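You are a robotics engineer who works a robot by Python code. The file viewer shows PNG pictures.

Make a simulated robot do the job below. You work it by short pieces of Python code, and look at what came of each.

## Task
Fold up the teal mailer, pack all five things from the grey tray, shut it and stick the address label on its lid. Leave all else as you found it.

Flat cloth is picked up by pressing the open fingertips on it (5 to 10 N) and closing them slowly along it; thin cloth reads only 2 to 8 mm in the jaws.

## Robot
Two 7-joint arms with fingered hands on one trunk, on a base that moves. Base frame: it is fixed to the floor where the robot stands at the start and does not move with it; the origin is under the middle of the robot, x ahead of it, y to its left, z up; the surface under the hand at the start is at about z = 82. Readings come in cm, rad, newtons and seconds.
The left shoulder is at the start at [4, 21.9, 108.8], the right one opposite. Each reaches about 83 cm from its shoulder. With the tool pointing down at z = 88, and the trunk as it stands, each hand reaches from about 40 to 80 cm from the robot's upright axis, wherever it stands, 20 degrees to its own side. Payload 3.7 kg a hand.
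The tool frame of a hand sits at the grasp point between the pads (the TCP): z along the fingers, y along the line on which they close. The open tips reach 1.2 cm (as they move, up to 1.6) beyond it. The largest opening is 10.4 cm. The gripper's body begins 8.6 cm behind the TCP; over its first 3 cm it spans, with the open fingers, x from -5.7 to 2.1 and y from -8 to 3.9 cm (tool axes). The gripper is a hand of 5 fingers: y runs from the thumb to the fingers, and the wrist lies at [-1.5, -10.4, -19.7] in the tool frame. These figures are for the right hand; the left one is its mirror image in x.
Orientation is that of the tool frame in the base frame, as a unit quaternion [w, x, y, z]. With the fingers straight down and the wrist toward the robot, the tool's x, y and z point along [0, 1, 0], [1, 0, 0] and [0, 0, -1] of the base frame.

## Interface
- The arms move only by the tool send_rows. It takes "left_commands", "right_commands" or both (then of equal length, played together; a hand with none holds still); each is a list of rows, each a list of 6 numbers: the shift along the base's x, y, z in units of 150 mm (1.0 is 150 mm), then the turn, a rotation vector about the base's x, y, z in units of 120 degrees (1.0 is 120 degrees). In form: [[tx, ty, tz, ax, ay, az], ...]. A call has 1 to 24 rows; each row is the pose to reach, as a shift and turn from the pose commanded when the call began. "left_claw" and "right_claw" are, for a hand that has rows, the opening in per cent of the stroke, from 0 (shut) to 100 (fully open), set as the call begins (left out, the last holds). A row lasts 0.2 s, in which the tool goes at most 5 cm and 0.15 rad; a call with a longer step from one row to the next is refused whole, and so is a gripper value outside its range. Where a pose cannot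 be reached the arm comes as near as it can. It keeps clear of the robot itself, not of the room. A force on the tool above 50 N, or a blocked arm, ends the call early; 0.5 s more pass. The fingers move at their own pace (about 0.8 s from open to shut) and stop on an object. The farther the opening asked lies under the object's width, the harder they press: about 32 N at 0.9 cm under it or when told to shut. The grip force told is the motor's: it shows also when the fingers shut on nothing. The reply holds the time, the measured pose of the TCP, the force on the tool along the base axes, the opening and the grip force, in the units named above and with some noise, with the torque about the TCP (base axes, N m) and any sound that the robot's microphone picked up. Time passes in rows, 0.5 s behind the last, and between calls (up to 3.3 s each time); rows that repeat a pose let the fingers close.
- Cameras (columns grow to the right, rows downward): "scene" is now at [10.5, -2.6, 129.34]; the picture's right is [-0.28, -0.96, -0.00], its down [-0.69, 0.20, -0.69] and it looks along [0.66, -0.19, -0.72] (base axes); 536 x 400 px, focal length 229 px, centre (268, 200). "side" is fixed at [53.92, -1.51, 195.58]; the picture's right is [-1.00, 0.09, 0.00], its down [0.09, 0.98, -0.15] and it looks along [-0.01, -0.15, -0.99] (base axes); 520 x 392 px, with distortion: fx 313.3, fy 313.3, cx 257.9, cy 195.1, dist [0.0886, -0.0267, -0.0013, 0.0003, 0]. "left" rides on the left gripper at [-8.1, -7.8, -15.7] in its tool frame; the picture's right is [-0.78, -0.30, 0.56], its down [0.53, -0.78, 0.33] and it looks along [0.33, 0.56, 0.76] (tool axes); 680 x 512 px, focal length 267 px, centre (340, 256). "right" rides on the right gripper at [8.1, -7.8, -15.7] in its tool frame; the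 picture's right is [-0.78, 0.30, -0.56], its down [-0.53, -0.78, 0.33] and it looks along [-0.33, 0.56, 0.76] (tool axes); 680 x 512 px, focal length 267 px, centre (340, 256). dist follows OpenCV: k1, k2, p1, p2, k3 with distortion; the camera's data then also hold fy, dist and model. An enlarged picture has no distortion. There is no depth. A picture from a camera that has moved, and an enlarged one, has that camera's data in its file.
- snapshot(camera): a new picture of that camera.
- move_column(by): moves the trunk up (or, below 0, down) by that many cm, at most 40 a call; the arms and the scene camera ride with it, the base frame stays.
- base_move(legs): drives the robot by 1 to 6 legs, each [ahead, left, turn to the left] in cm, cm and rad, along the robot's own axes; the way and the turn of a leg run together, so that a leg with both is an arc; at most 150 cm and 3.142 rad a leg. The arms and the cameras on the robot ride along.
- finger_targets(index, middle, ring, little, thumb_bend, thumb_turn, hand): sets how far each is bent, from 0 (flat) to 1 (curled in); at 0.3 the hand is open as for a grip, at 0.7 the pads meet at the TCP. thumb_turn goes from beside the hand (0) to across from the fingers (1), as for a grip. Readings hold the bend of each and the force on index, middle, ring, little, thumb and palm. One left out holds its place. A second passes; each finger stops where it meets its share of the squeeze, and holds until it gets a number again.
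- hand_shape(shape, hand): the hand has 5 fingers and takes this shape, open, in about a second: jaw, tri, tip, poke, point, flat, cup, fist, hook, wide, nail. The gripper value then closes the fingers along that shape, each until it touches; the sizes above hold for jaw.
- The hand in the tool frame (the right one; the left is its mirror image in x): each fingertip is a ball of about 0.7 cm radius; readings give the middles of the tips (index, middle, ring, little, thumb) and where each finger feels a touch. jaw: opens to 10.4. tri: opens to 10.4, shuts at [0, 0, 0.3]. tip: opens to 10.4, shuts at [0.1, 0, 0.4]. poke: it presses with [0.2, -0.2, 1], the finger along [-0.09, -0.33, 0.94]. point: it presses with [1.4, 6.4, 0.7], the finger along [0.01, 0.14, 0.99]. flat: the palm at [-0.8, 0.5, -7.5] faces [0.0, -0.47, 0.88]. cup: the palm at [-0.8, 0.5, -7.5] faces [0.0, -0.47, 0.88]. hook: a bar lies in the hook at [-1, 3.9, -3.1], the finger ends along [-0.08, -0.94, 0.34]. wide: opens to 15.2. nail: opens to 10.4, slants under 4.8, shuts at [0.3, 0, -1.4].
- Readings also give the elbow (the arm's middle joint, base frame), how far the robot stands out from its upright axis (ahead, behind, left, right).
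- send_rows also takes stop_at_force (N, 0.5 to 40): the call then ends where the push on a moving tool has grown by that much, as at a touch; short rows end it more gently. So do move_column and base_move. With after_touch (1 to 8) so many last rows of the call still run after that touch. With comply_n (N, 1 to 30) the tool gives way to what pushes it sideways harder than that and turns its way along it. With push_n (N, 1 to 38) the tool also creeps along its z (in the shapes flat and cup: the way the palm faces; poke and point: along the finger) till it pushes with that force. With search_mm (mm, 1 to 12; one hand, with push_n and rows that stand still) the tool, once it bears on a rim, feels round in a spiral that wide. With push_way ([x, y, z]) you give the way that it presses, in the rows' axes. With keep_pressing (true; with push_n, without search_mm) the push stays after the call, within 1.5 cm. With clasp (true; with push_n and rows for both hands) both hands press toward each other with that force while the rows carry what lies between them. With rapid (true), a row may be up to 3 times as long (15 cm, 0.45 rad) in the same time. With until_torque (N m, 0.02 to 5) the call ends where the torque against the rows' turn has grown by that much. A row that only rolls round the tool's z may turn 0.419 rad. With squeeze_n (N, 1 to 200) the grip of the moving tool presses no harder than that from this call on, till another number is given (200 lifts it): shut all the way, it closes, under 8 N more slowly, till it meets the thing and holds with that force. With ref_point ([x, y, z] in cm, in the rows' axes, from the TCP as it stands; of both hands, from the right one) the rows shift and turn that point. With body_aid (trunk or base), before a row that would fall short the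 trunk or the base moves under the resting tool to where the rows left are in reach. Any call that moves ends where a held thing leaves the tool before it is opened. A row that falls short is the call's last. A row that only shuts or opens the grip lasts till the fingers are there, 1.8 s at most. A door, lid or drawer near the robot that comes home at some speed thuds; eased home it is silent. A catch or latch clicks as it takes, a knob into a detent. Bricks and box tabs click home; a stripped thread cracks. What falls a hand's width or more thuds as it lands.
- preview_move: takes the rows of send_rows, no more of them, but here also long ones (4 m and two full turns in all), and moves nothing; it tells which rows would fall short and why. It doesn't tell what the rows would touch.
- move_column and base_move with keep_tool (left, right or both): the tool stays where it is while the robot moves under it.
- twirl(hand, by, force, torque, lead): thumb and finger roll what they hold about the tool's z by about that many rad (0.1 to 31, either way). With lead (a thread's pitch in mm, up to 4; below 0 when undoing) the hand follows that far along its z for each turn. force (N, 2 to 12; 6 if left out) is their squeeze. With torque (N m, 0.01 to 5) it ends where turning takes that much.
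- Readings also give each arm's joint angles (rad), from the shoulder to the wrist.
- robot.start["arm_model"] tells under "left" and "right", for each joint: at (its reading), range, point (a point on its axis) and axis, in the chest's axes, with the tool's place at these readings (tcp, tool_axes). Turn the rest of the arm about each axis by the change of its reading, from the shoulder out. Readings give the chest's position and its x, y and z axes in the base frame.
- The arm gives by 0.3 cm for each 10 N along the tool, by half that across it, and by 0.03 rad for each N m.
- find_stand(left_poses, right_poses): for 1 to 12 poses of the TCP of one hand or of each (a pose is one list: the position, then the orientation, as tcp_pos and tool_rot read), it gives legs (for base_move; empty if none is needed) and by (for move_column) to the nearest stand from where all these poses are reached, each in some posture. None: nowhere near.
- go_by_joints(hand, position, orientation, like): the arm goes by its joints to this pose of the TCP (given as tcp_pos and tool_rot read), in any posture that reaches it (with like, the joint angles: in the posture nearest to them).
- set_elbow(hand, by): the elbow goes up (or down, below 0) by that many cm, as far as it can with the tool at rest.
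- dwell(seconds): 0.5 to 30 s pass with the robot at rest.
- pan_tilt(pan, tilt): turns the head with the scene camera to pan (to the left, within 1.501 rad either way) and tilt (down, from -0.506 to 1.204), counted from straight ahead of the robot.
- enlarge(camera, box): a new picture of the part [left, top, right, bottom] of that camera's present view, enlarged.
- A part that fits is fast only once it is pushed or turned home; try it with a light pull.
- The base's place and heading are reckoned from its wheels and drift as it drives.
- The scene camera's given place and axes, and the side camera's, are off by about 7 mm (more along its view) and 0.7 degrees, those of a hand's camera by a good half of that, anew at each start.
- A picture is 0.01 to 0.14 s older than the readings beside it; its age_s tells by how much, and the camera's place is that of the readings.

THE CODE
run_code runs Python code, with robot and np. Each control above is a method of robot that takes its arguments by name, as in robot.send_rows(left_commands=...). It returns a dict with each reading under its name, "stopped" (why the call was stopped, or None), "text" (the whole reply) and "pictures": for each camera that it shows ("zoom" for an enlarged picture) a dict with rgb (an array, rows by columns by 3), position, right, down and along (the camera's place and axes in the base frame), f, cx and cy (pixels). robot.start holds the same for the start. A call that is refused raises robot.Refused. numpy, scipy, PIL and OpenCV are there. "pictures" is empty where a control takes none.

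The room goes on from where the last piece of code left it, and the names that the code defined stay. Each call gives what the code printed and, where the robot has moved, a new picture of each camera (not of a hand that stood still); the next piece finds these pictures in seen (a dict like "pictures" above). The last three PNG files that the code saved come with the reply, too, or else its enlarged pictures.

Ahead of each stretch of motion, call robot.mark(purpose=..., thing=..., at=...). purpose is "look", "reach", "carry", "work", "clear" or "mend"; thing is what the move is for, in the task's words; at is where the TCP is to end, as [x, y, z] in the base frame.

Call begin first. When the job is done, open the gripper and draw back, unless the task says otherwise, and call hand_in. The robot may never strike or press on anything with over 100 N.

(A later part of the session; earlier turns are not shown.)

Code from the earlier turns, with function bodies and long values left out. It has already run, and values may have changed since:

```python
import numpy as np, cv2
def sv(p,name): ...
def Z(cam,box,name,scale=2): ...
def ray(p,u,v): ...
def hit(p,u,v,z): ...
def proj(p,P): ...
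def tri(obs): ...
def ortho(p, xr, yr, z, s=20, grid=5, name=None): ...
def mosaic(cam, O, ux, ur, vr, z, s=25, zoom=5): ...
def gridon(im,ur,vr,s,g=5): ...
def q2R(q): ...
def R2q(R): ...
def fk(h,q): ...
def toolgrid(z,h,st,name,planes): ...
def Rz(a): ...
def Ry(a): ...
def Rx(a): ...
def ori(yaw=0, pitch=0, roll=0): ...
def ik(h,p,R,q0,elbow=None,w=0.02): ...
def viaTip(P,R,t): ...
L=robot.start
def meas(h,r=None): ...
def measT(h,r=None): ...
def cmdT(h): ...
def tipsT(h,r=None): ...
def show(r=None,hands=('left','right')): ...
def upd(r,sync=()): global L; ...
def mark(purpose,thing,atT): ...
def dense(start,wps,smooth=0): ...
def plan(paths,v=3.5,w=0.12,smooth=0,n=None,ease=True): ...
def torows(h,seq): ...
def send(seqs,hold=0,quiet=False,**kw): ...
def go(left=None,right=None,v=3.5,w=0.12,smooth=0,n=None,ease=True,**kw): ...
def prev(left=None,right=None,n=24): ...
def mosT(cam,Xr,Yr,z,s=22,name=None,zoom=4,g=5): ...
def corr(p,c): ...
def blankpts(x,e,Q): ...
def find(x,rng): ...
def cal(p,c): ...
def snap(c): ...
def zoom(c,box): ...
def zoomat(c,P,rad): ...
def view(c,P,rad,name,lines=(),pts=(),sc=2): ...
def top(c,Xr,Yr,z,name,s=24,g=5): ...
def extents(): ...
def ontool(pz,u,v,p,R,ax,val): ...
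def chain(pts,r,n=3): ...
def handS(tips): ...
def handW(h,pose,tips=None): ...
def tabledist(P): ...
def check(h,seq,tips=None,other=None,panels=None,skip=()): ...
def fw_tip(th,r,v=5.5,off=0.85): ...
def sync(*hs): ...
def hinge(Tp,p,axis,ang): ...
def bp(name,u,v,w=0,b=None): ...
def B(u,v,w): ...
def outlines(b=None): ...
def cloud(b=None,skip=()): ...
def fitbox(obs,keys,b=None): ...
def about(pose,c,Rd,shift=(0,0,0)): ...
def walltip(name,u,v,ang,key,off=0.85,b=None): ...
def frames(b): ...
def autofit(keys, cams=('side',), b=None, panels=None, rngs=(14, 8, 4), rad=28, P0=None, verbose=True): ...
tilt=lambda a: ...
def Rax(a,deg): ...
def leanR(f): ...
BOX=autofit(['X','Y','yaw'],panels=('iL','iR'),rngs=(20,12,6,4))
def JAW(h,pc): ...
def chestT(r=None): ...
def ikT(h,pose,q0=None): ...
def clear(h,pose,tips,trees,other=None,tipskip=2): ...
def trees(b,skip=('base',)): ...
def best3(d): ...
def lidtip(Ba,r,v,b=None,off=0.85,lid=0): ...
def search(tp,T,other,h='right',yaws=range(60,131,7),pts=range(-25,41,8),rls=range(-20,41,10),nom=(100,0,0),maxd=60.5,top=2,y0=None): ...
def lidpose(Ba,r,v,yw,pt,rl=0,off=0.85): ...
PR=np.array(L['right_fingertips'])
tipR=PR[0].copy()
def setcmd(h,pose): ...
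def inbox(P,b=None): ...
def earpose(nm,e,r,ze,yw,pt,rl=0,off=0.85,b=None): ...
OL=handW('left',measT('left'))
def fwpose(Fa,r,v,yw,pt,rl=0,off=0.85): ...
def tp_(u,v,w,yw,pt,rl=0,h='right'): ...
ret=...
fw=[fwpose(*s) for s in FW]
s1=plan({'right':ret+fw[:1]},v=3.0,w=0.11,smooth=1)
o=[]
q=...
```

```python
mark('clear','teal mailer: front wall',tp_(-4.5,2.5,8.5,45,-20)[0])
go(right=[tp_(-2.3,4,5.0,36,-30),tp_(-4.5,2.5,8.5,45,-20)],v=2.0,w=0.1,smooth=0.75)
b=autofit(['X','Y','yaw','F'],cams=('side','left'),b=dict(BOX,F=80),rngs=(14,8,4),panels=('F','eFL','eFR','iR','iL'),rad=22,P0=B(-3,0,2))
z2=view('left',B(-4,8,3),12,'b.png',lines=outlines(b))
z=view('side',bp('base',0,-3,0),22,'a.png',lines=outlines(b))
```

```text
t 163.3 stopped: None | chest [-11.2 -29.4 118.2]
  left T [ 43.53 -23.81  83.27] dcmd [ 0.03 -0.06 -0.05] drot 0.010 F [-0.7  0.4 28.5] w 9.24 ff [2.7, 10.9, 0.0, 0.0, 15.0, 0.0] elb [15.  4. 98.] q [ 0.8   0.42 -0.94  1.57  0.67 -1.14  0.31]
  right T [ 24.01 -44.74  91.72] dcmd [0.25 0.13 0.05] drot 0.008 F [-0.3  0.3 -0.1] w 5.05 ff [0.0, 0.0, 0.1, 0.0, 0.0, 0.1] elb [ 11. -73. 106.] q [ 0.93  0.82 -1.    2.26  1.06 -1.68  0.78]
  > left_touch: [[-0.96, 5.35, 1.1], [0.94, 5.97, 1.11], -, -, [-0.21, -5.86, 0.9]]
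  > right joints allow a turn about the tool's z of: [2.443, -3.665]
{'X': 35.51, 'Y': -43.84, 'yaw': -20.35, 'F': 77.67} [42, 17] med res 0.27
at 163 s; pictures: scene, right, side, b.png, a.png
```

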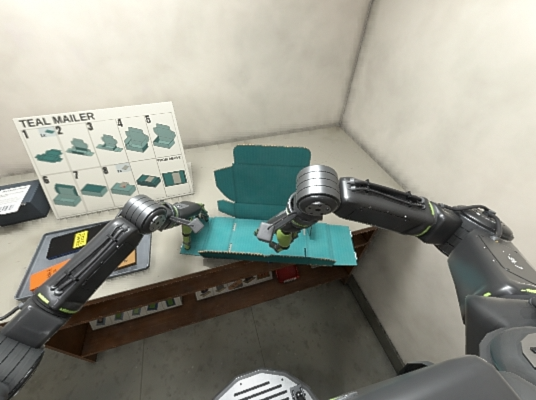

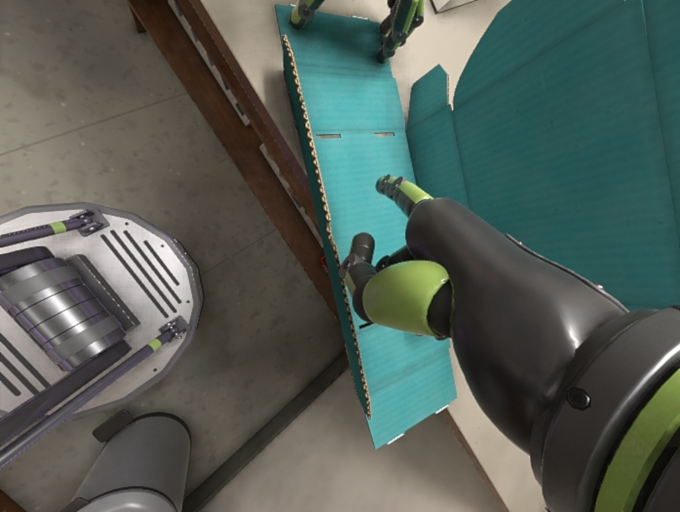

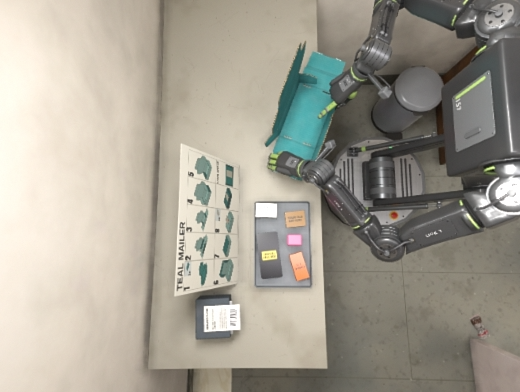

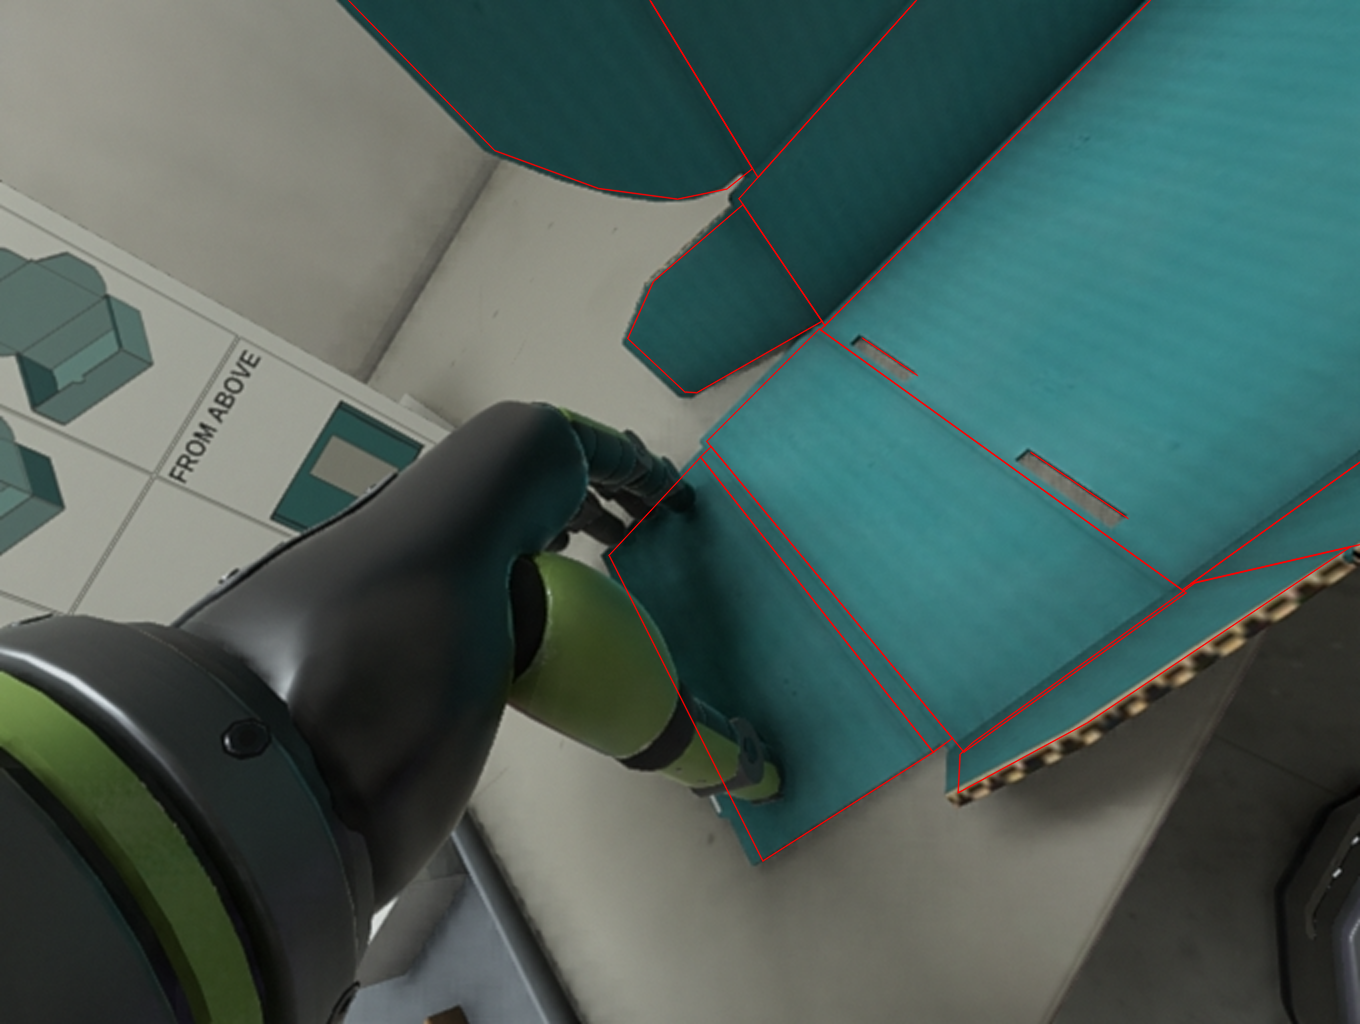

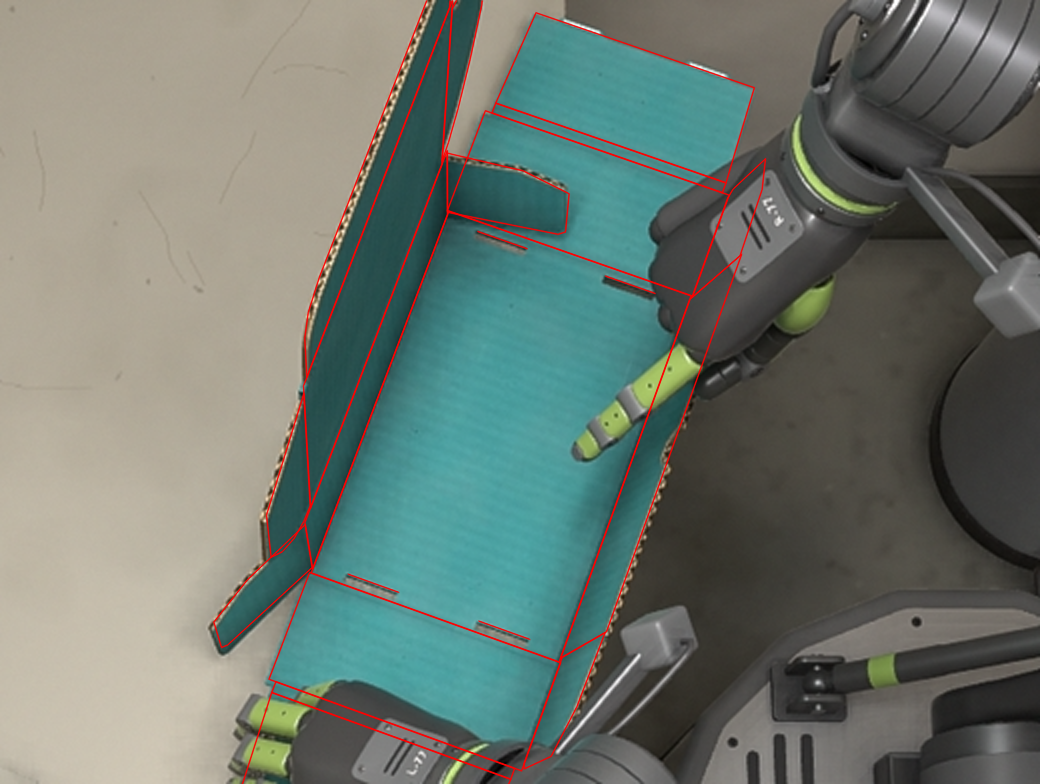

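```python
BOX.update(F=77.5)
FW=[(71,5.5,4,52,10),(88,5.1,4,48,3),(104,4.8,4,40,-5),(120,4.6,4,30,-12),(133,4.4,4,22,-17),(143,4.3,4,17,-21)]
fw=[tp_(-9.6,3.6,8.0,54,-2)]+[fwpose(*s) for s in FW]
q=None
for s,p in zip([(77,)]+FW,fw):
    q,e,pts,mg=ikT('right',p,q)
    print(s[0],inbox(p[0]+p[1]@tipR).round(1),best3(clear('right',p,PR,trees(dict(BOX,F=max(s[0],77)),()),OL)),'ik %.2f mg %.2f'%(e,mg))
ub,vb=Rz(BOX['yaw'])[:,0],Rz(BOX['yaw'])[:,1]; UP=np.array([0,0,1.])
dn=0.45*ub-0.89*UP
last=(fw[-1][0]+1.2*dn,fw[-1][1])
mark('mend','teal mailer: crease the front wall again',last[0])
go(right=fw+[last],v=2.0,w=0.1,smooth=0.5,hold=1)
print(inbox(tipsT('right')[0]),L['right_fingertips'][0])
z2=view('left',B(-4,8,3),12,'b.png',lines=outlines(dict(BOX,F=148,eFL=-20)))
```

```text
77 [-9.6  3.6  8. ] F 2.4, eFR 5.6, eFL 8.0 ik 0.01 mg 0.01
71 [-9.8  4.   4.9] F 1.0, eFR 4.9, table 5.3 ik 0.01 mg 0.07
88 [-8.2  4.   5.1] F 0.6, table 4.8, eFR 5.3 ik 0.01 mg 0.07
104 [-6.8  4.   4.9] F 0.8, table 4.2, base 5.0 ik 0.01 mg 0.09
120 [-5.6  4.   4.4] F 1.0, table 3.7, base 4.7 ik 0.00 mg 0.17
133 [-4.8  4.   3.8] F 1.2, table 3.1, base 4.1 ik 0.00 mg 0.25
143 [-4.2  4.   3.3] F 1.2, table 2.6, base 3.6 ik 0.00 mg 0.32
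t 167.2 stopped: None | chest [-11.4 -29.4 118.2]
  left T [ 43.58 -23.8   83.28] dcmd [ 0.07 -0.04 -0.04] drot 0.018 F [ 3.1  1.  27.2] w 9.08 ff [2.9, 6.6, 0.0, 0.0, 17.7, 0.0] elb [15.  4. 99.] q [ 0.8   0.42 -0.94  1.57  0.66 -1.15  0.32]
  right T [ 23.69 -39.14  85.9 ] dcmd [0.06 0.04 0.36] drot 0.031 F [-8.7 -0.9  7. ] w 5.39 ff [10.5, 0.0, 0.1, 0.0, 0.0, 0.1] elb [ 13. -68. 100.] q [ 0.8   0.59 -1.11  2.19  0.72 -1.83  1.32]
  > left_touch: [[-0.8, 5.45, 1.01], [0.89, 5.86, 1.01], -, -, [-0.47, -5.74, 0.98]]
  > right_touch: [[0.67, 10.79, -3.02], -, -, -, -]
  > right joints allow a turn about the tool's z of: [2.094, -4.189]
[-3.0873139   4.14322777  3.07585725] [1.04, 9.99, -2.85]
at 167 s; pictures: scene, right, side, b.png
```

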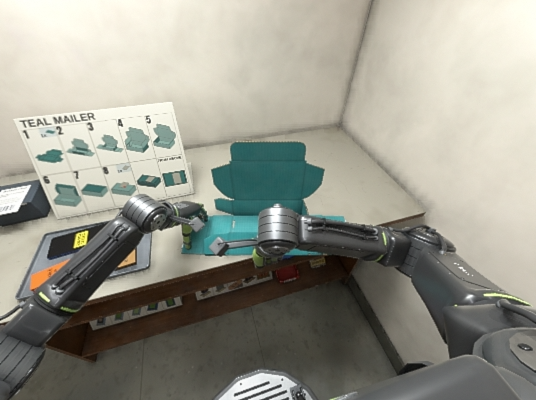

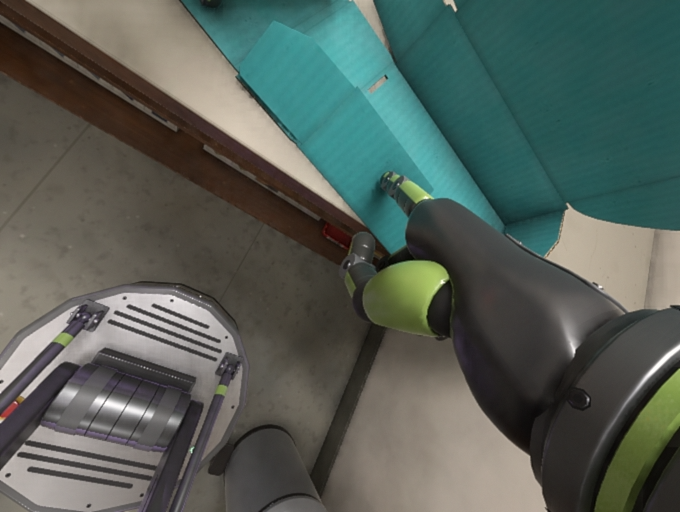

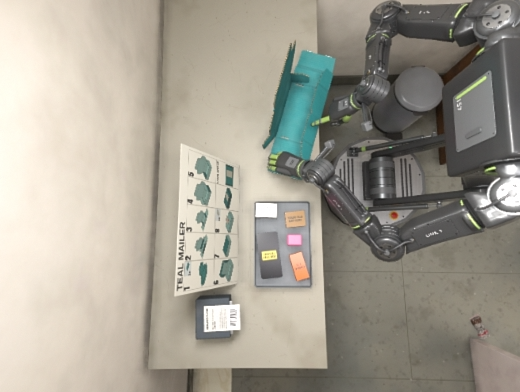

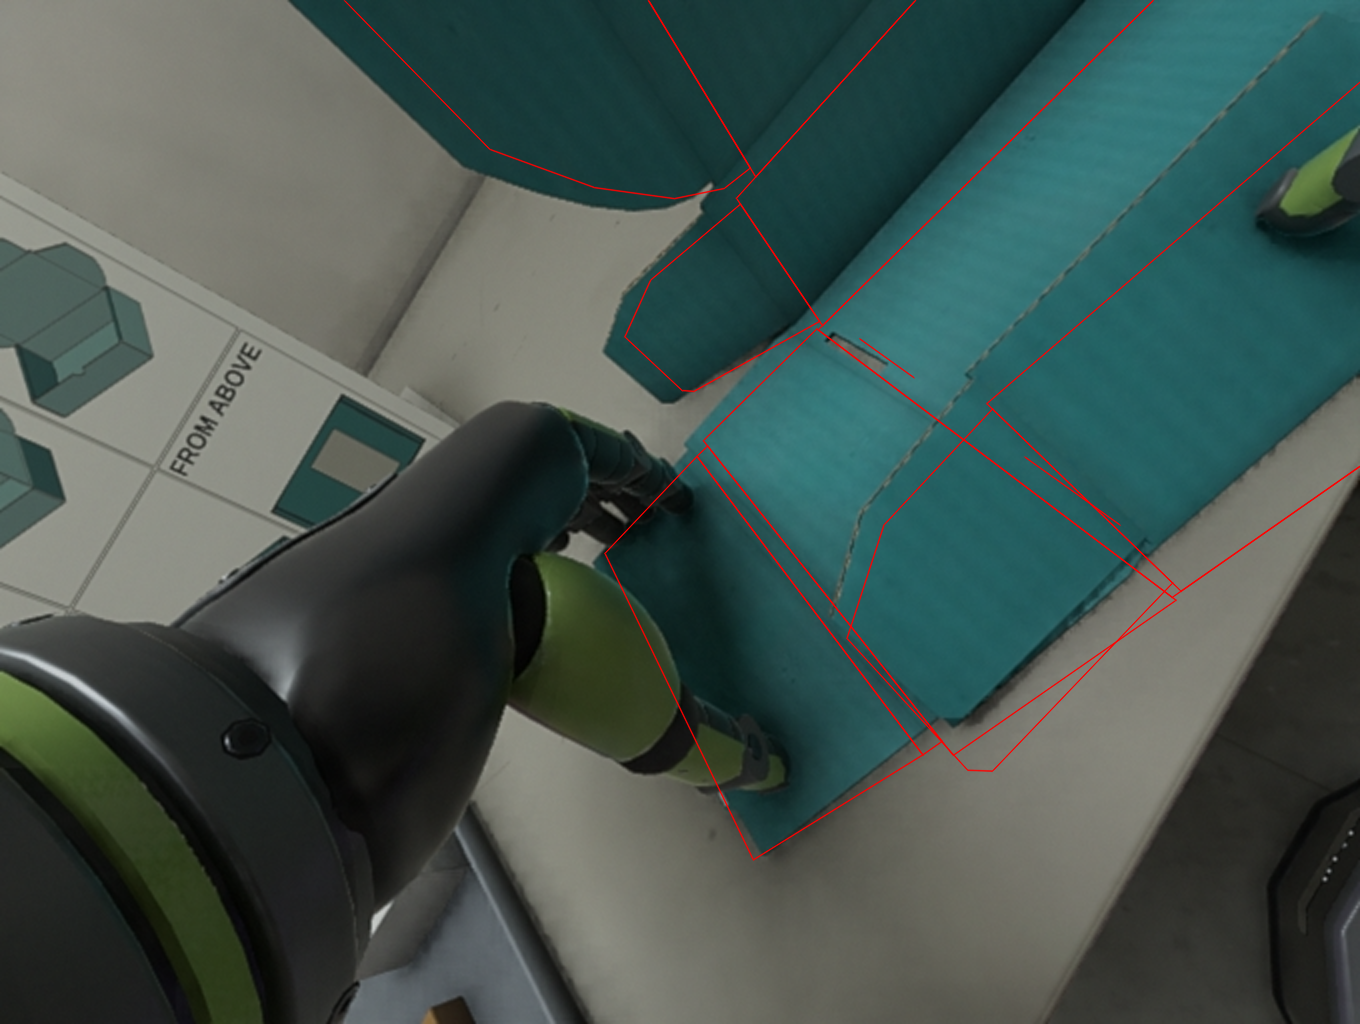

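```python
b=autofit(['X','Y','yaw','B'],cams=('side',),b=dict(BOX,F=139,X=37.6,Y=-44,yaw=-15),rngs=(14,8,4),panels=('iR','iL','dL','dR','tuck','eBL'),rad=28,P0=B(0,0,2))
b=fitbox([(z2,970,376,'F',-13.41,11.05),(z2,1320,12,'F',-13.41,1.2)],['F'],b)
BOX.update(b)
z=view('side',bp('base',0,-3,0),24,'a.png',lines=outlines(b))
z3=view('left',B(-4,8,3),12,'b.png',lines=outlines(b))
print(inbox(tipsT('right')[0]))
```

```text
{'X': 37.64, 'Y': -44.16, 'yaw': -15.97, 'B': 83.13} [78] med res 0.37
{'F': 135.7} res [0.14 0.05]
[-4.91451394  4.30889583  3.07585725]
at 167 s; pictures: a.png, b.png
```

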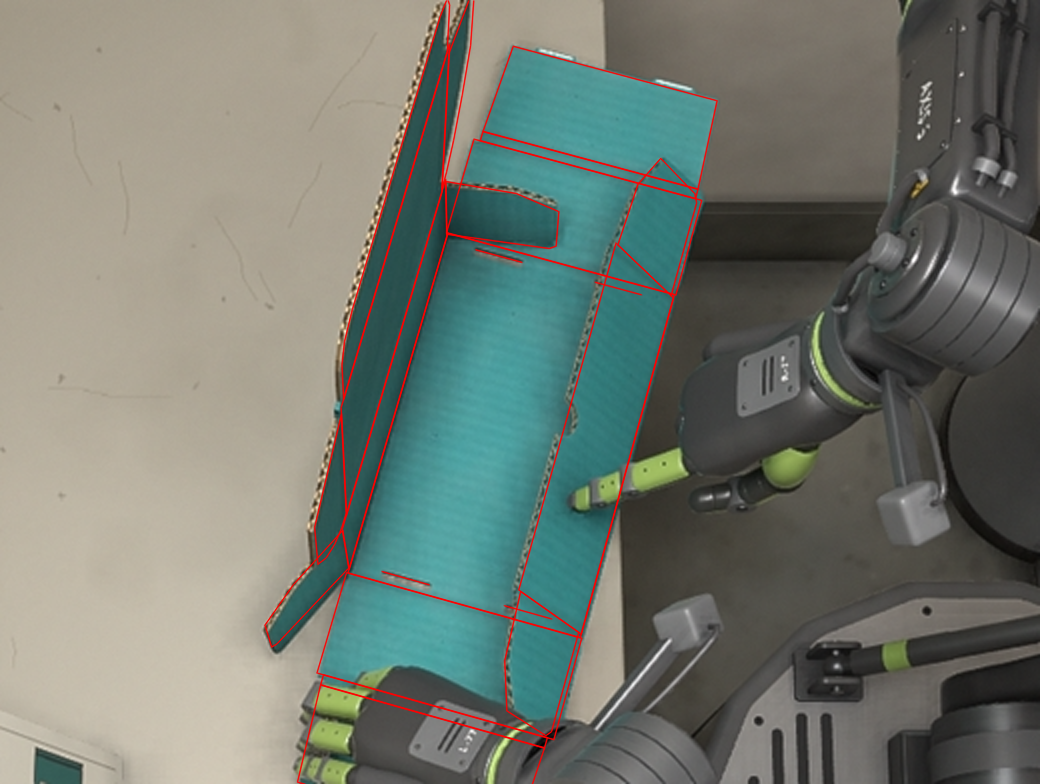

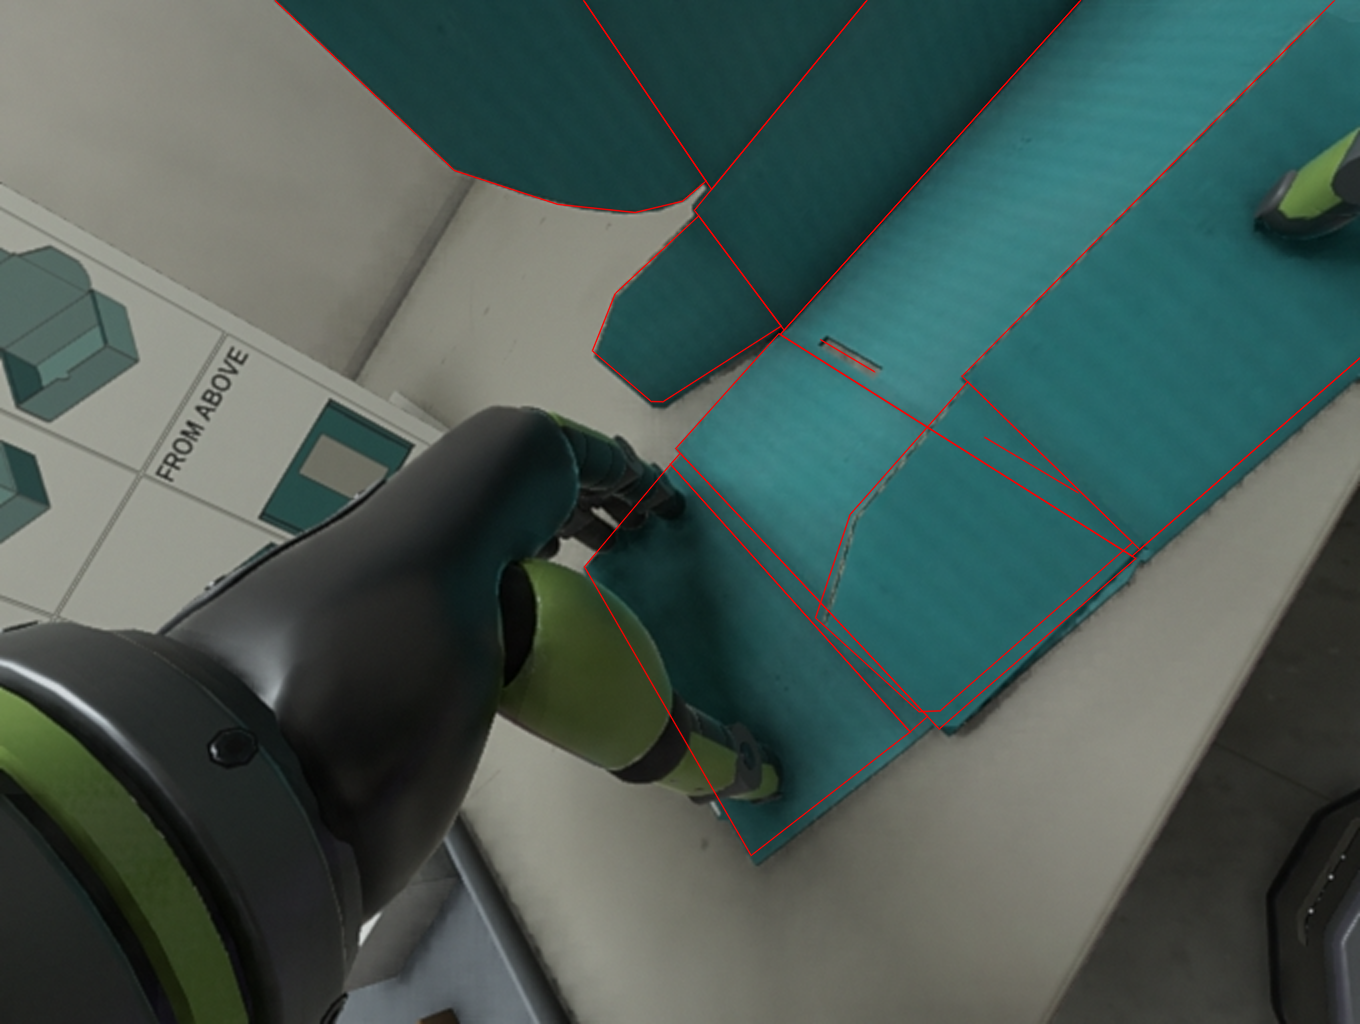

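```python
ub,vb=Rz(BOX['yaw'])[:,0],Rz(BOX['yaw'])[:,1]
fw=[fwpose(116,4.3,4.2,14,-20),fwpose(114,5.3,4.2,14,-20),fwpose(126,5.4,4.2,14,-22),fwpose(137,5.3,4.2,14,-25)]
last=(fw[-1][0]-2.1*UP+0.15*ub,ori(BOX['yaw']+14,-25))
print(inbox(last[0]+last[1]@tipR))
go(right=fw+[last],v=1.1,w=0.1,smooth=0.25,hold=1)
print(inbox(tipsT('right')[0]),L['right_fingertips'][0])
z2=view('left',B(-4,8,3),12,'b.png',lines=outlines(dict(BOX,F=148,eFL=-20)))
```

```text
[-3.71352399  4.2         2.13624195]
t 169.6 stopped: None | chest [-11.6 -29.3 118.3]
  left T [ 43.56 -23.74  83.32] dcmd [0.06 0.02 0.  ] drot 0.017 F [ 4.5 -0.4 27.6] w 8.97 ff [0.2, 9.5, 0.0, 0.0, 17.8, 0.0] elb [15.  4. 99.] q [ 0.8   0.42 -0.94  1.56  0.66 -1.14  0.32]
  right T [ 26.04 -39.68  87.16] dcmd [0.55 0.29 1.  ] drot 0.079 F [-8.5 -0.2 19.3] w 5.28 ff [23.1, 0.0, 0.0, 0.1, 0.0, 0.0] elb [ 14. -69. 103.] q [ 0.93  0.63 -1.17  2.12  0.84 -1.73  1.3 ]
  > left_touch: [-, [0.86, 5.78, 1.1], -, -, [-0.4, -5.81, 1.0]]
  > right_touch: [[0.97, 10.33, -2.58], -, -, -, -]
  > right joints allow a turn about the tool's z of: [2.269, -3.84]
[-2.72243159  4.62506896  4.09545025] [1.05, 9.87, -2.78]
at 170 s; pictures: scene, right, side, b.png
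```

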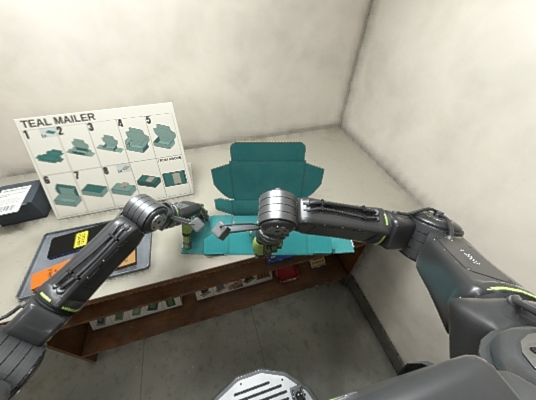

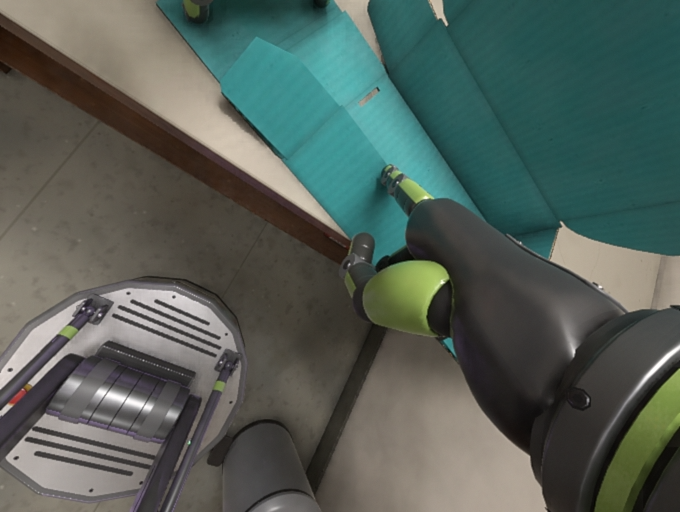

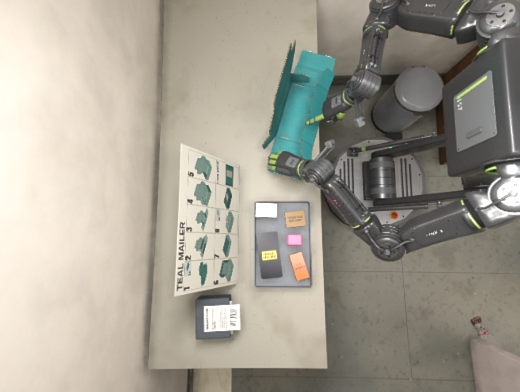

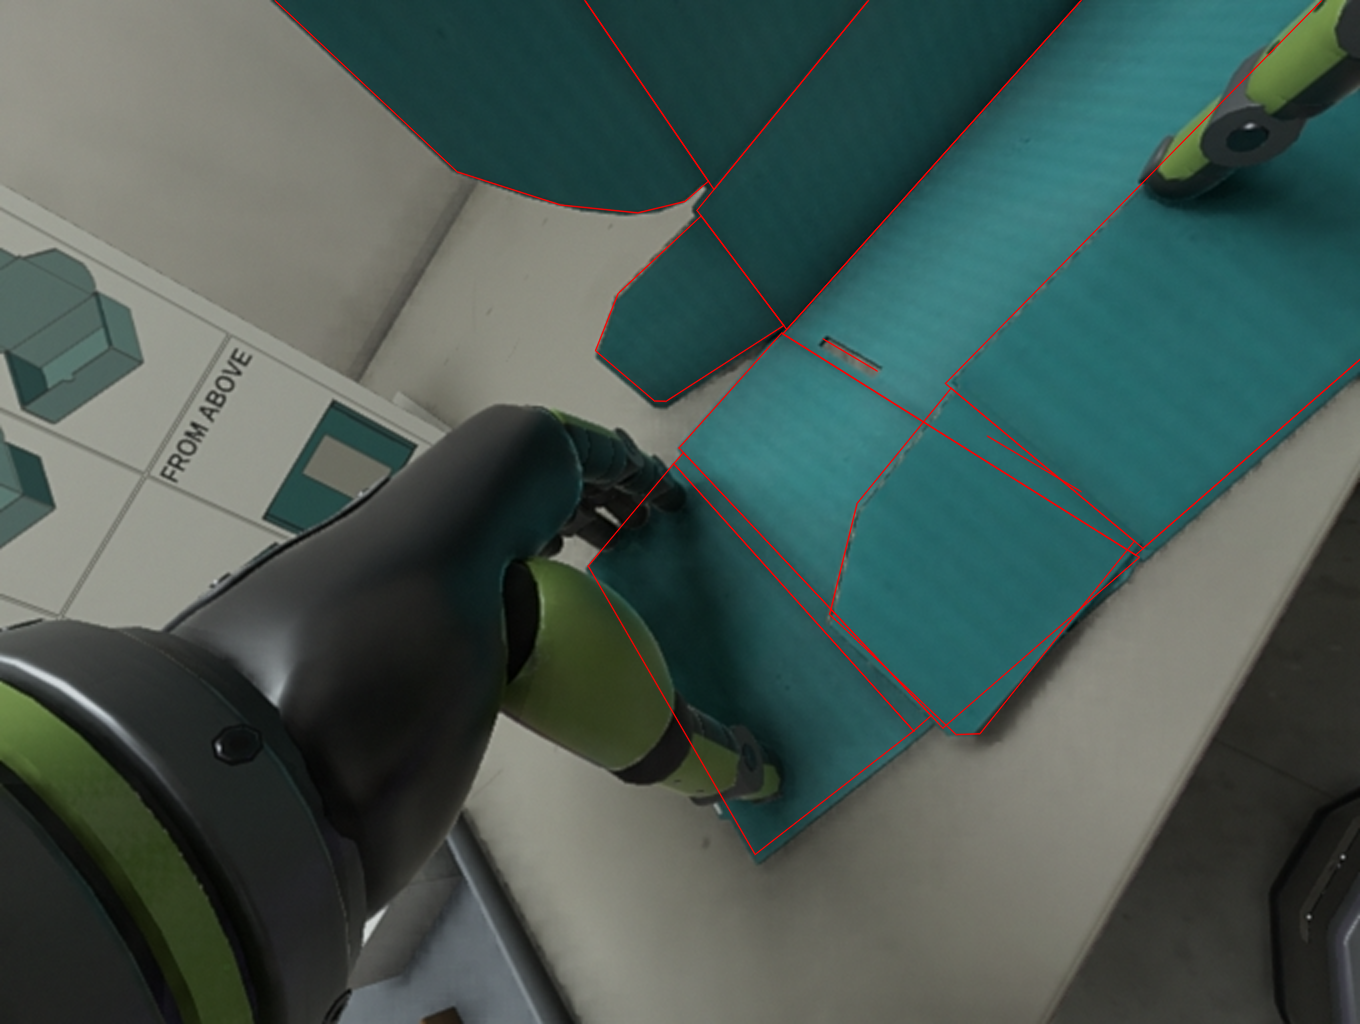

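```python
c=cmdT('right')
go(right=[(c[0]-0.75*UP-0.25*ub,c[1])],v=0.4,hold=2)
print(inbox(tipsT('right')[0]),L['right_fingertips'][0])
z2=view('left',B(-4,8,3),12,'b.png',lines=outlines(dict(BOX,F=151,eFL=-28)))
back=[fwpose(137,5.3,4.2,14,-25),fwpose(120,5.3,4,24,-17),fwpose(102,5.4,3.5,40,-8),fwpose(84,5.7,2.5,56,0)]
mark('clear','teal mailer: let the front wall spring back',back[-1][0])
go(right=back+[tp_(-9.6,1.5,7.4,64,0)],v=2.2,w=0.11,smooth=0.5)
b=autofit(['X','Y','yaw','F'],cams=('side','left'),b=dict(BOX,F=88,eFL=-12),rngs=(14,8,4),panels=('F','iR','iL'),rad=22,P0=B(-3,0,2))
z=view('side',bp('base',0,-3,0),22,'a.png',lines=outlines(b))
z3=view('left',B(-4,8,3),12,'c.png',lines=outlines(b))
```

```text
t 173.2 stopped: None | chest [-11.3 -29.4 118.3]
  left T [ 43.58 -23.73  83.32] dcmd [0.08 0.03 0.  ] drot 0.017 F [ 3.3  0.4 28.2] w 8.97 ff [0.1, 9.9, 0.0, 0.1, 17.6, 0.0] elb [15.  4. 98.] q [ 0.8   0.42 -0.94  1.56  0.66 -1.14  0.32]
  right T [ 25.69 -39.72  86.3 ] dcmd [0.43 0.19 0.89] drot 0.066 F [-3.8 -3.  16.7] w 5.72 ff [20.7, 0.1, 0.0, 0.1, 0.0, 0.1] elb [ 14. -68. 103.] q [ 0.91  0.63 -1.18  2.11  0.84 -1.72  1.3 ]
  > left_touch: [-, [0.9, 5.84, 1.09], -, -, [-0.35, -5.83, 1.05]]
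  > right_touch: [[1.48, 10.7, -3.3], -, -, -, -]
  > right joints allow a turn about the tool's z of: [2.269, -3.84]
[-2.52555313  4.9287533   3.52779423] [1.41, 10.3, -3.4]
t 176.6 stopped: None | chest [-11.2 -29.5 118.3]
  left T [ 43.47 -24.04  83.29] dcmd [-0.03 -0.28 -0.03] drot 0.015 F [ 3.2 -0.2 28.7] w 8.92 ff [0.1, 11.3, 0.1, 0.1, 17.5, 0.0] elb [15.  4. 99.] q [ 0.8   0.42 -0.94  1.57  0.66 -1.14  0.32]
  right T [ 23.41 -47.89  87.26] dcmd [0.08 0.1  0.1 ] drot 0.010 F [-0.6 -0.2 -0.2] w 5.22 ff [0.0, 0.0, 0.1, 0.1, 0.0, 0.0] elb [  2. -81. 111.] q [ 0.85  1.25 -1.24  2.33  0.98 -0.83  0.29]
  > left_touch: [-, [0.93, 5.76, 0.96], -, -, [-0.4, -5.98, 0.88]]
  > right joints allow a turn about the tool's z of: [1.396, -3.665]
{'X': 37.27, 'Y': -44.73, 'yaw': -15.48, 'F': 88.72} [43, 5] med res 0.25
at 177 s; pictures: scene, right, side, b.png, a.png, c.png
```

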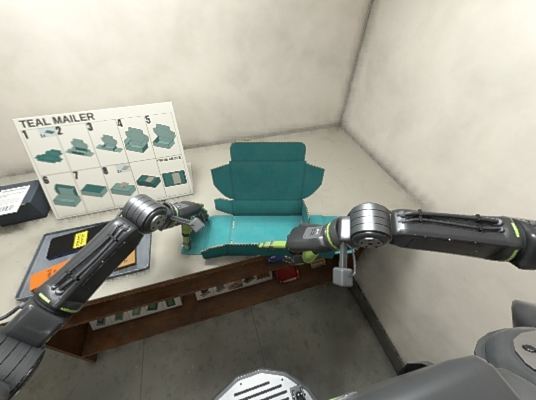

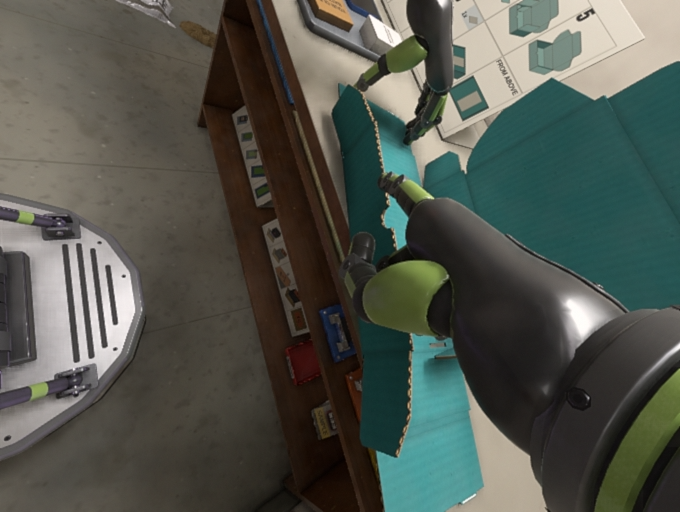

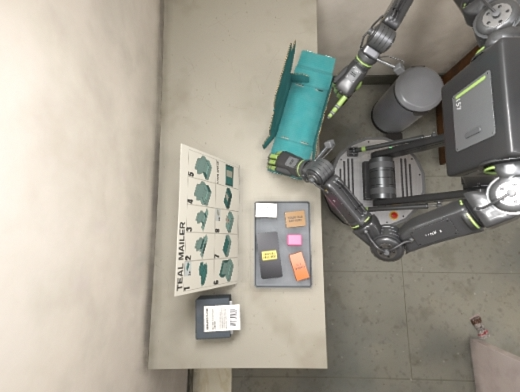

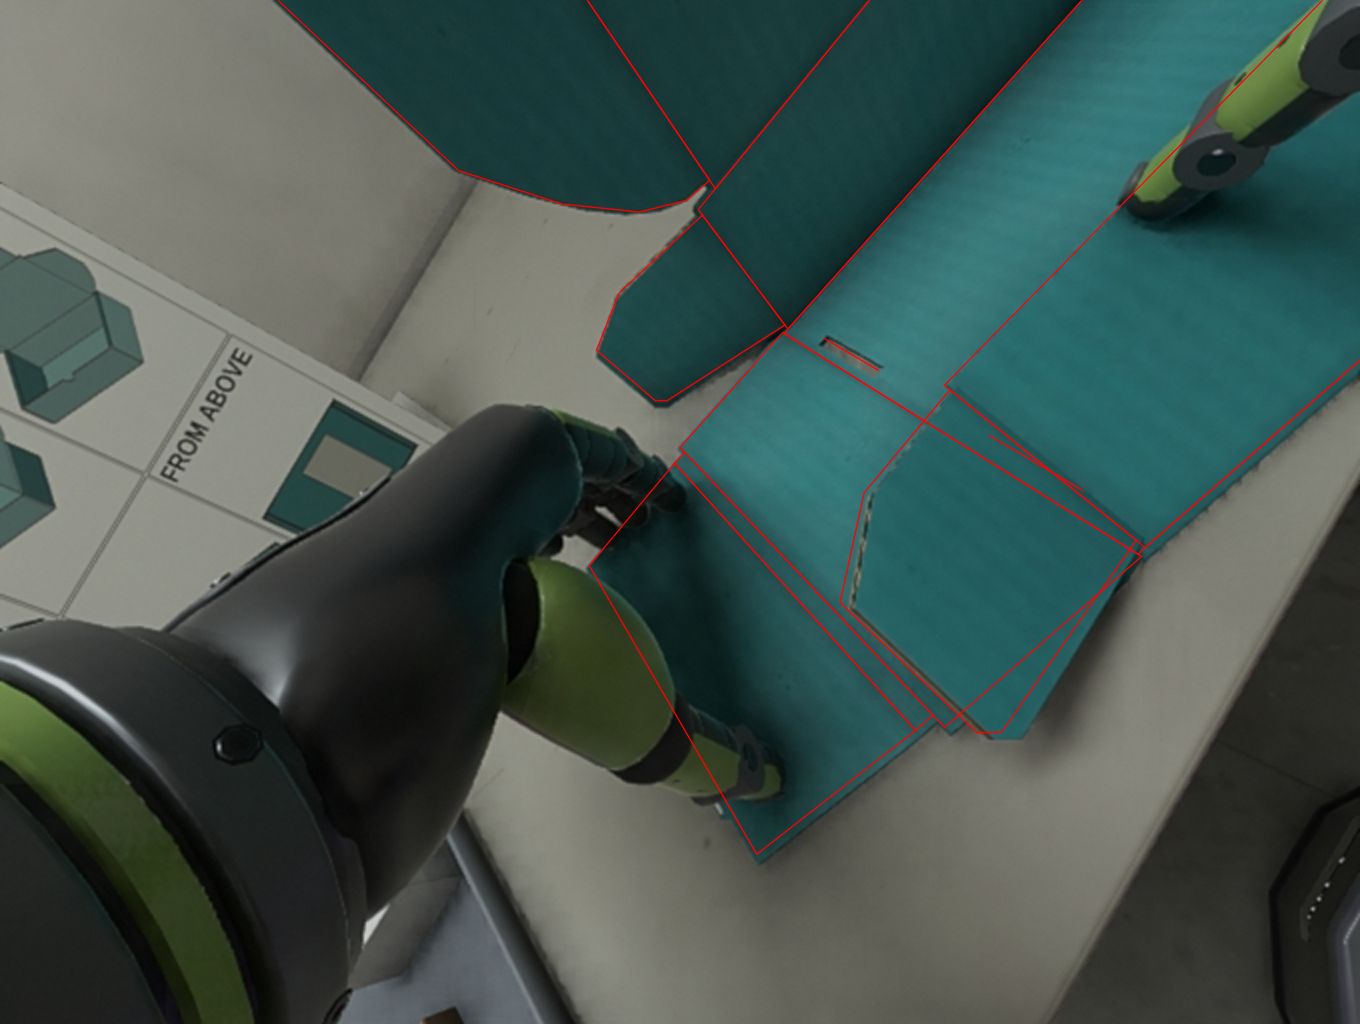

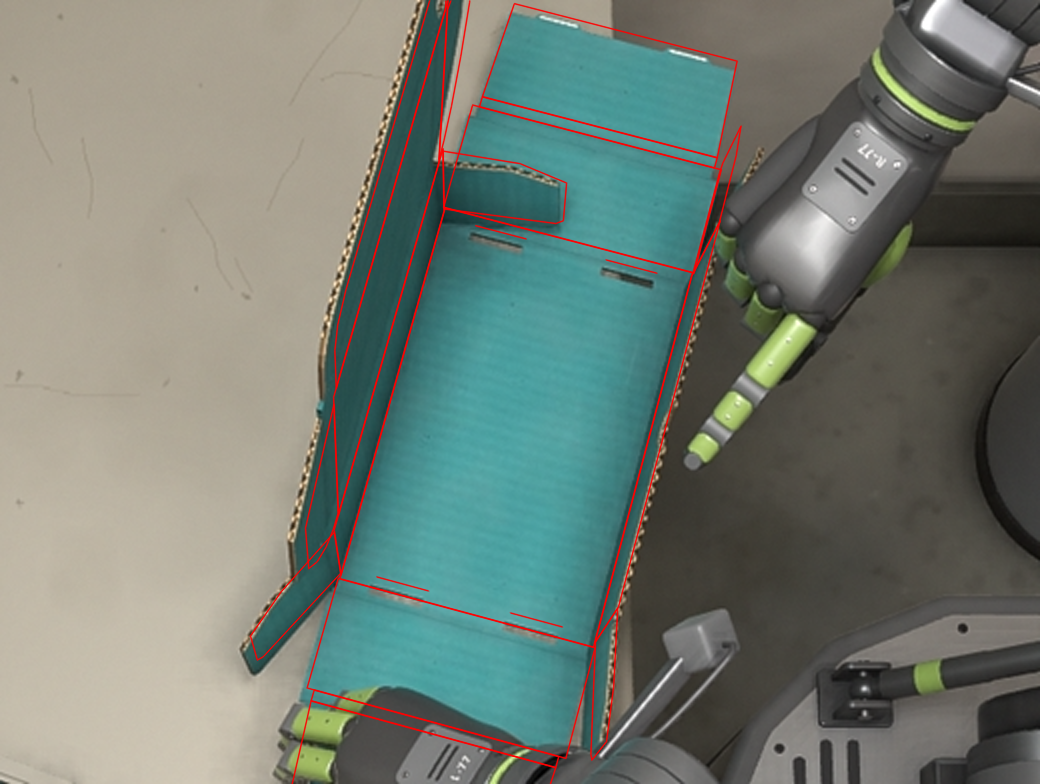

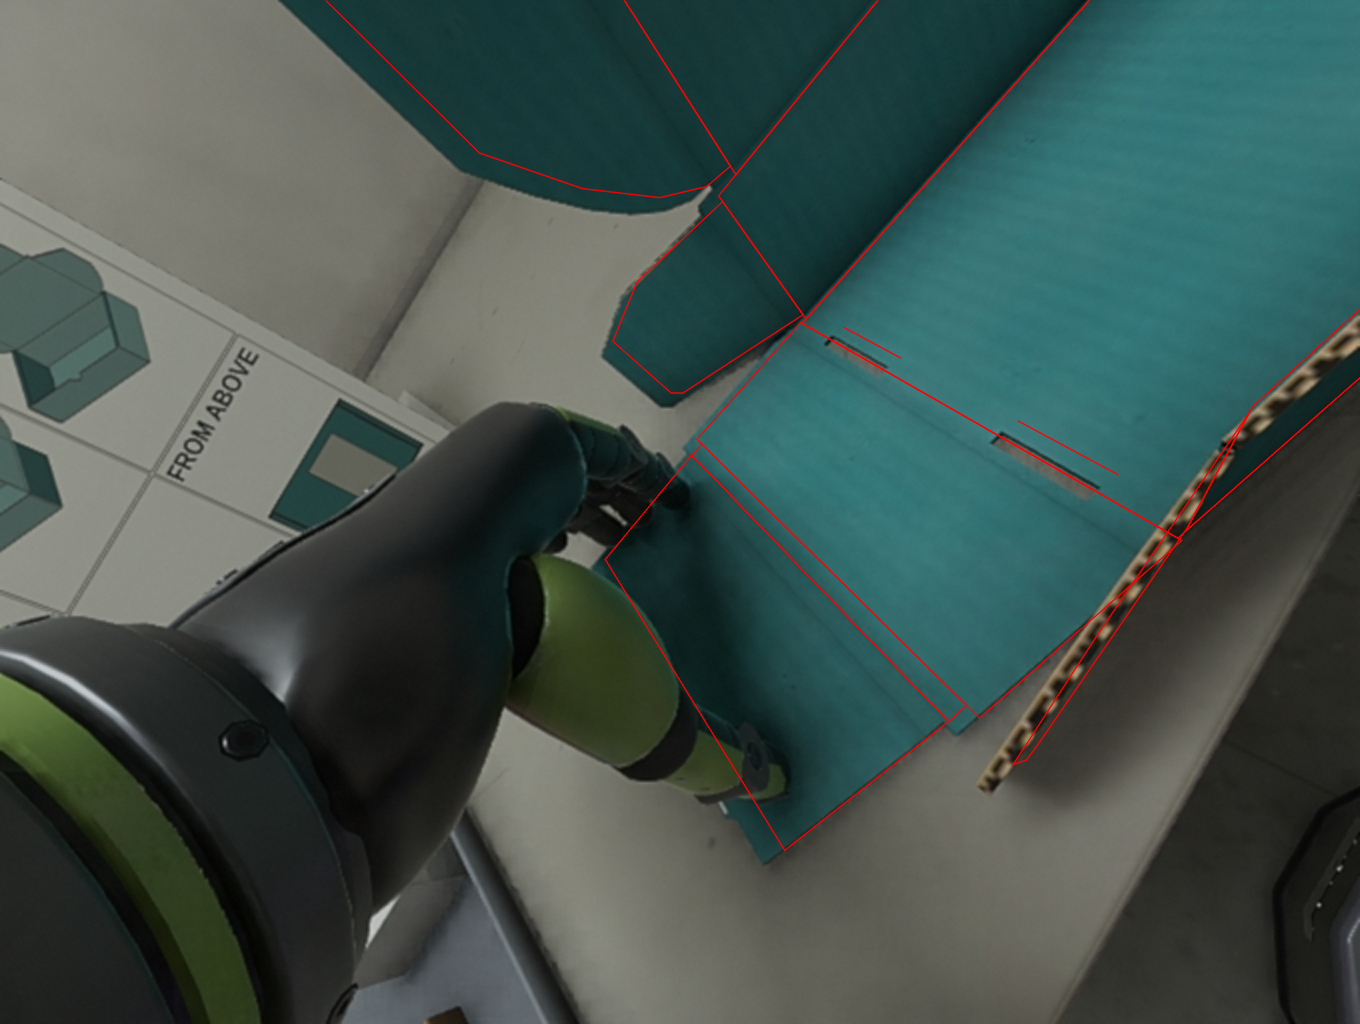

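```python
BOX.update(F=87.5,eFL=-16,eFR=-16)
OL=handW('left',measT('left'))
EF=[(-28,5.3,2.2,66,-4),(-5,5.3,1.8,68,-5),(20,5.2,1.7,73,-6),(45,5.1,1.7,80,-6),(70,5,1.7,87,-6),(95,5,1.7,93,-6),(120,5,1.7,98,-7),(146,5,1.7,102,-8)]
ef=[earpose('eFR',*s) for s in EF]
app=[tp_(-11.0,-9,6.8,68,-2),tp_(-11.2,-14.5,4.5,67,-3)]
s1=plan({'right':app+ef},v=2.4,w=0.1,smooth=0.75); q=None
for p in s1['right']:
    q,e,pts,mg=ikT('right',p,q); c=clear('right',p,PR,trees(BOX,()),OL,tipskip=0); ce=c.pop('eFR'); print(inbox(p[0]+p[1]@tipR).round(1),'ear0 %.1f'%ce,best3(c),'ik %.2f mg %.2f'%(e,mg),'elb',pts[3].round(0),'wr',pts[5].round(0))
for s,p in zip(EF,ef): print(s[0],'%.1f'%clear('right',p,PR,trees(dict(BOX,eFR=max(s[0],-16))))['eFR'],end=' | ')
```

```text
[-9.8  0.2  7.3] ear0 3.1 F 1.8, base 7.0, table 7.2 ik 0.00 mg 0.19 elb [ -0. -81. 110.] wr [ 17. -58. 107.]
[-10.1  -2.1   7.2] ear0 2.6 F 2.1, base 7.0, table 7.5 ik 0.00 mg 0.20 elb [ -2. -82. 112.] wr [ 17. -60. 107.]
[-10.4  -4.4   7.1] ear0 2.3 F 2.3, base 7.0, table 7.8 ik 0.00 mg 0.21 elb [ -4. -83. 114.] wr [ 16. -62. 107.]
[-10.7  -6.7   6.9] ear0 2.1 F 2.6, base 7.0, sR 7.8 ik 0.00 mg 0.22 elb [ -6. -83. 116.] wr [ 15. -65. 107.]
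[-11.   -9.    6.7] ear0 2.7 F 2.8, base 7.0, sR 7.3 ik 0.00 mg 0.25 elb [ -7. -83. 119.] wr [ 15. -67. 107.]
[-11.1 -11.3   5.8] ear0 2.6 F 2.9, sR 6.2, base 6.3 ik 0.00 mg 0.28 elb [ -7. -83. 120.] wr [ 14. -69. 106.]
[-11.2 -13.5   4.9] ear0 2.1 F 3.8, sR 5.5, base 6.0 ik 0.00 mg 0.31 elb [ -8. -83. 121.] wr [ 13. -71. 105.]
[-10.8 -15.    3.1] ear0 1.4 sR 3.9, F 4.5, tR 5.0 ik 0.00 mg 0.37 elb [ -8. -83. 121.] wr [ 13. -72. 104.]
[ -9.3 -15.9   1.9] ear0 -0.2 sR 2.0, tR 2.8, iR 3.2 ik 0.00 mg 0.45 elb [ -7. -83. 119.] wr [ 15. -73. 103.]
[ -7.5 -16.2   1.7] ear0 0.3 sR 1.0, tR 1.6, iR 2.1 ik 0.00 mg 0.55 elb [ -6. -83. 118.] wr [ 18. -74. 103.]
[ -5.8 -16.    1.8] ear0 1.9 sR 1.0, tR 1.7, iR 2.0 ik 0.00 mg 0.65 elb [ -6. -83. 113.] wr [ 21. -75. 103.]
[ -4.4 -15.3   1.8] ear0 3.1 sR 1.1, iR 1.9, table 2.0 ik 0.00 mg 0.75 elb [ -5. -81. 109.] wr [ 24. -75. 103.]
[ -3.3 -14.1   1.9] ear0 3.9 sR 1.1, table 1.3, iR 1.9 ik 0.00 mg 0.85 elb [ -2. -81. 108.] wr [ 27. -75. 103.]
[ -2.5 -12.4   1.9] ear0 4.2 sR 1.2, table 1.2, base 1.5 ik 0.00 mg 0.83 elb [  1. -80. 108.] wr [ 29. -74. 103.]
[ -2.3 -10.5   1.9] ear0 4.1 base 1.2, table 1.3, sR 1.3 ik 0.00 mg 0.81 elb [  4. -79. 108.] wr [ 32. -72. 104.]
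[-3.1 -8.3  1.9] ear0 3.7 base 1.1, table 1.2, eBR 2.0 ik 0.00 mg 0.80 elb [  6. -78. 108.] wr [ 33. -69. 104.]
[-3.7 -7.4  1.9] ear0 3.4 eBR 1.0, base 1.1, table 1.2 ik 0.00 mg 0.80 elb [  6. -78. 109.] wr [ 34. -68. 104.]
-28 1.1 | -5 0.2 | 20 0.4 | 45 0.6 | 70 0.7 | 95 0.8 | 120 0.7 | 146 0.6 |
at 177 s; pictures: none, as the robot has not moved
```

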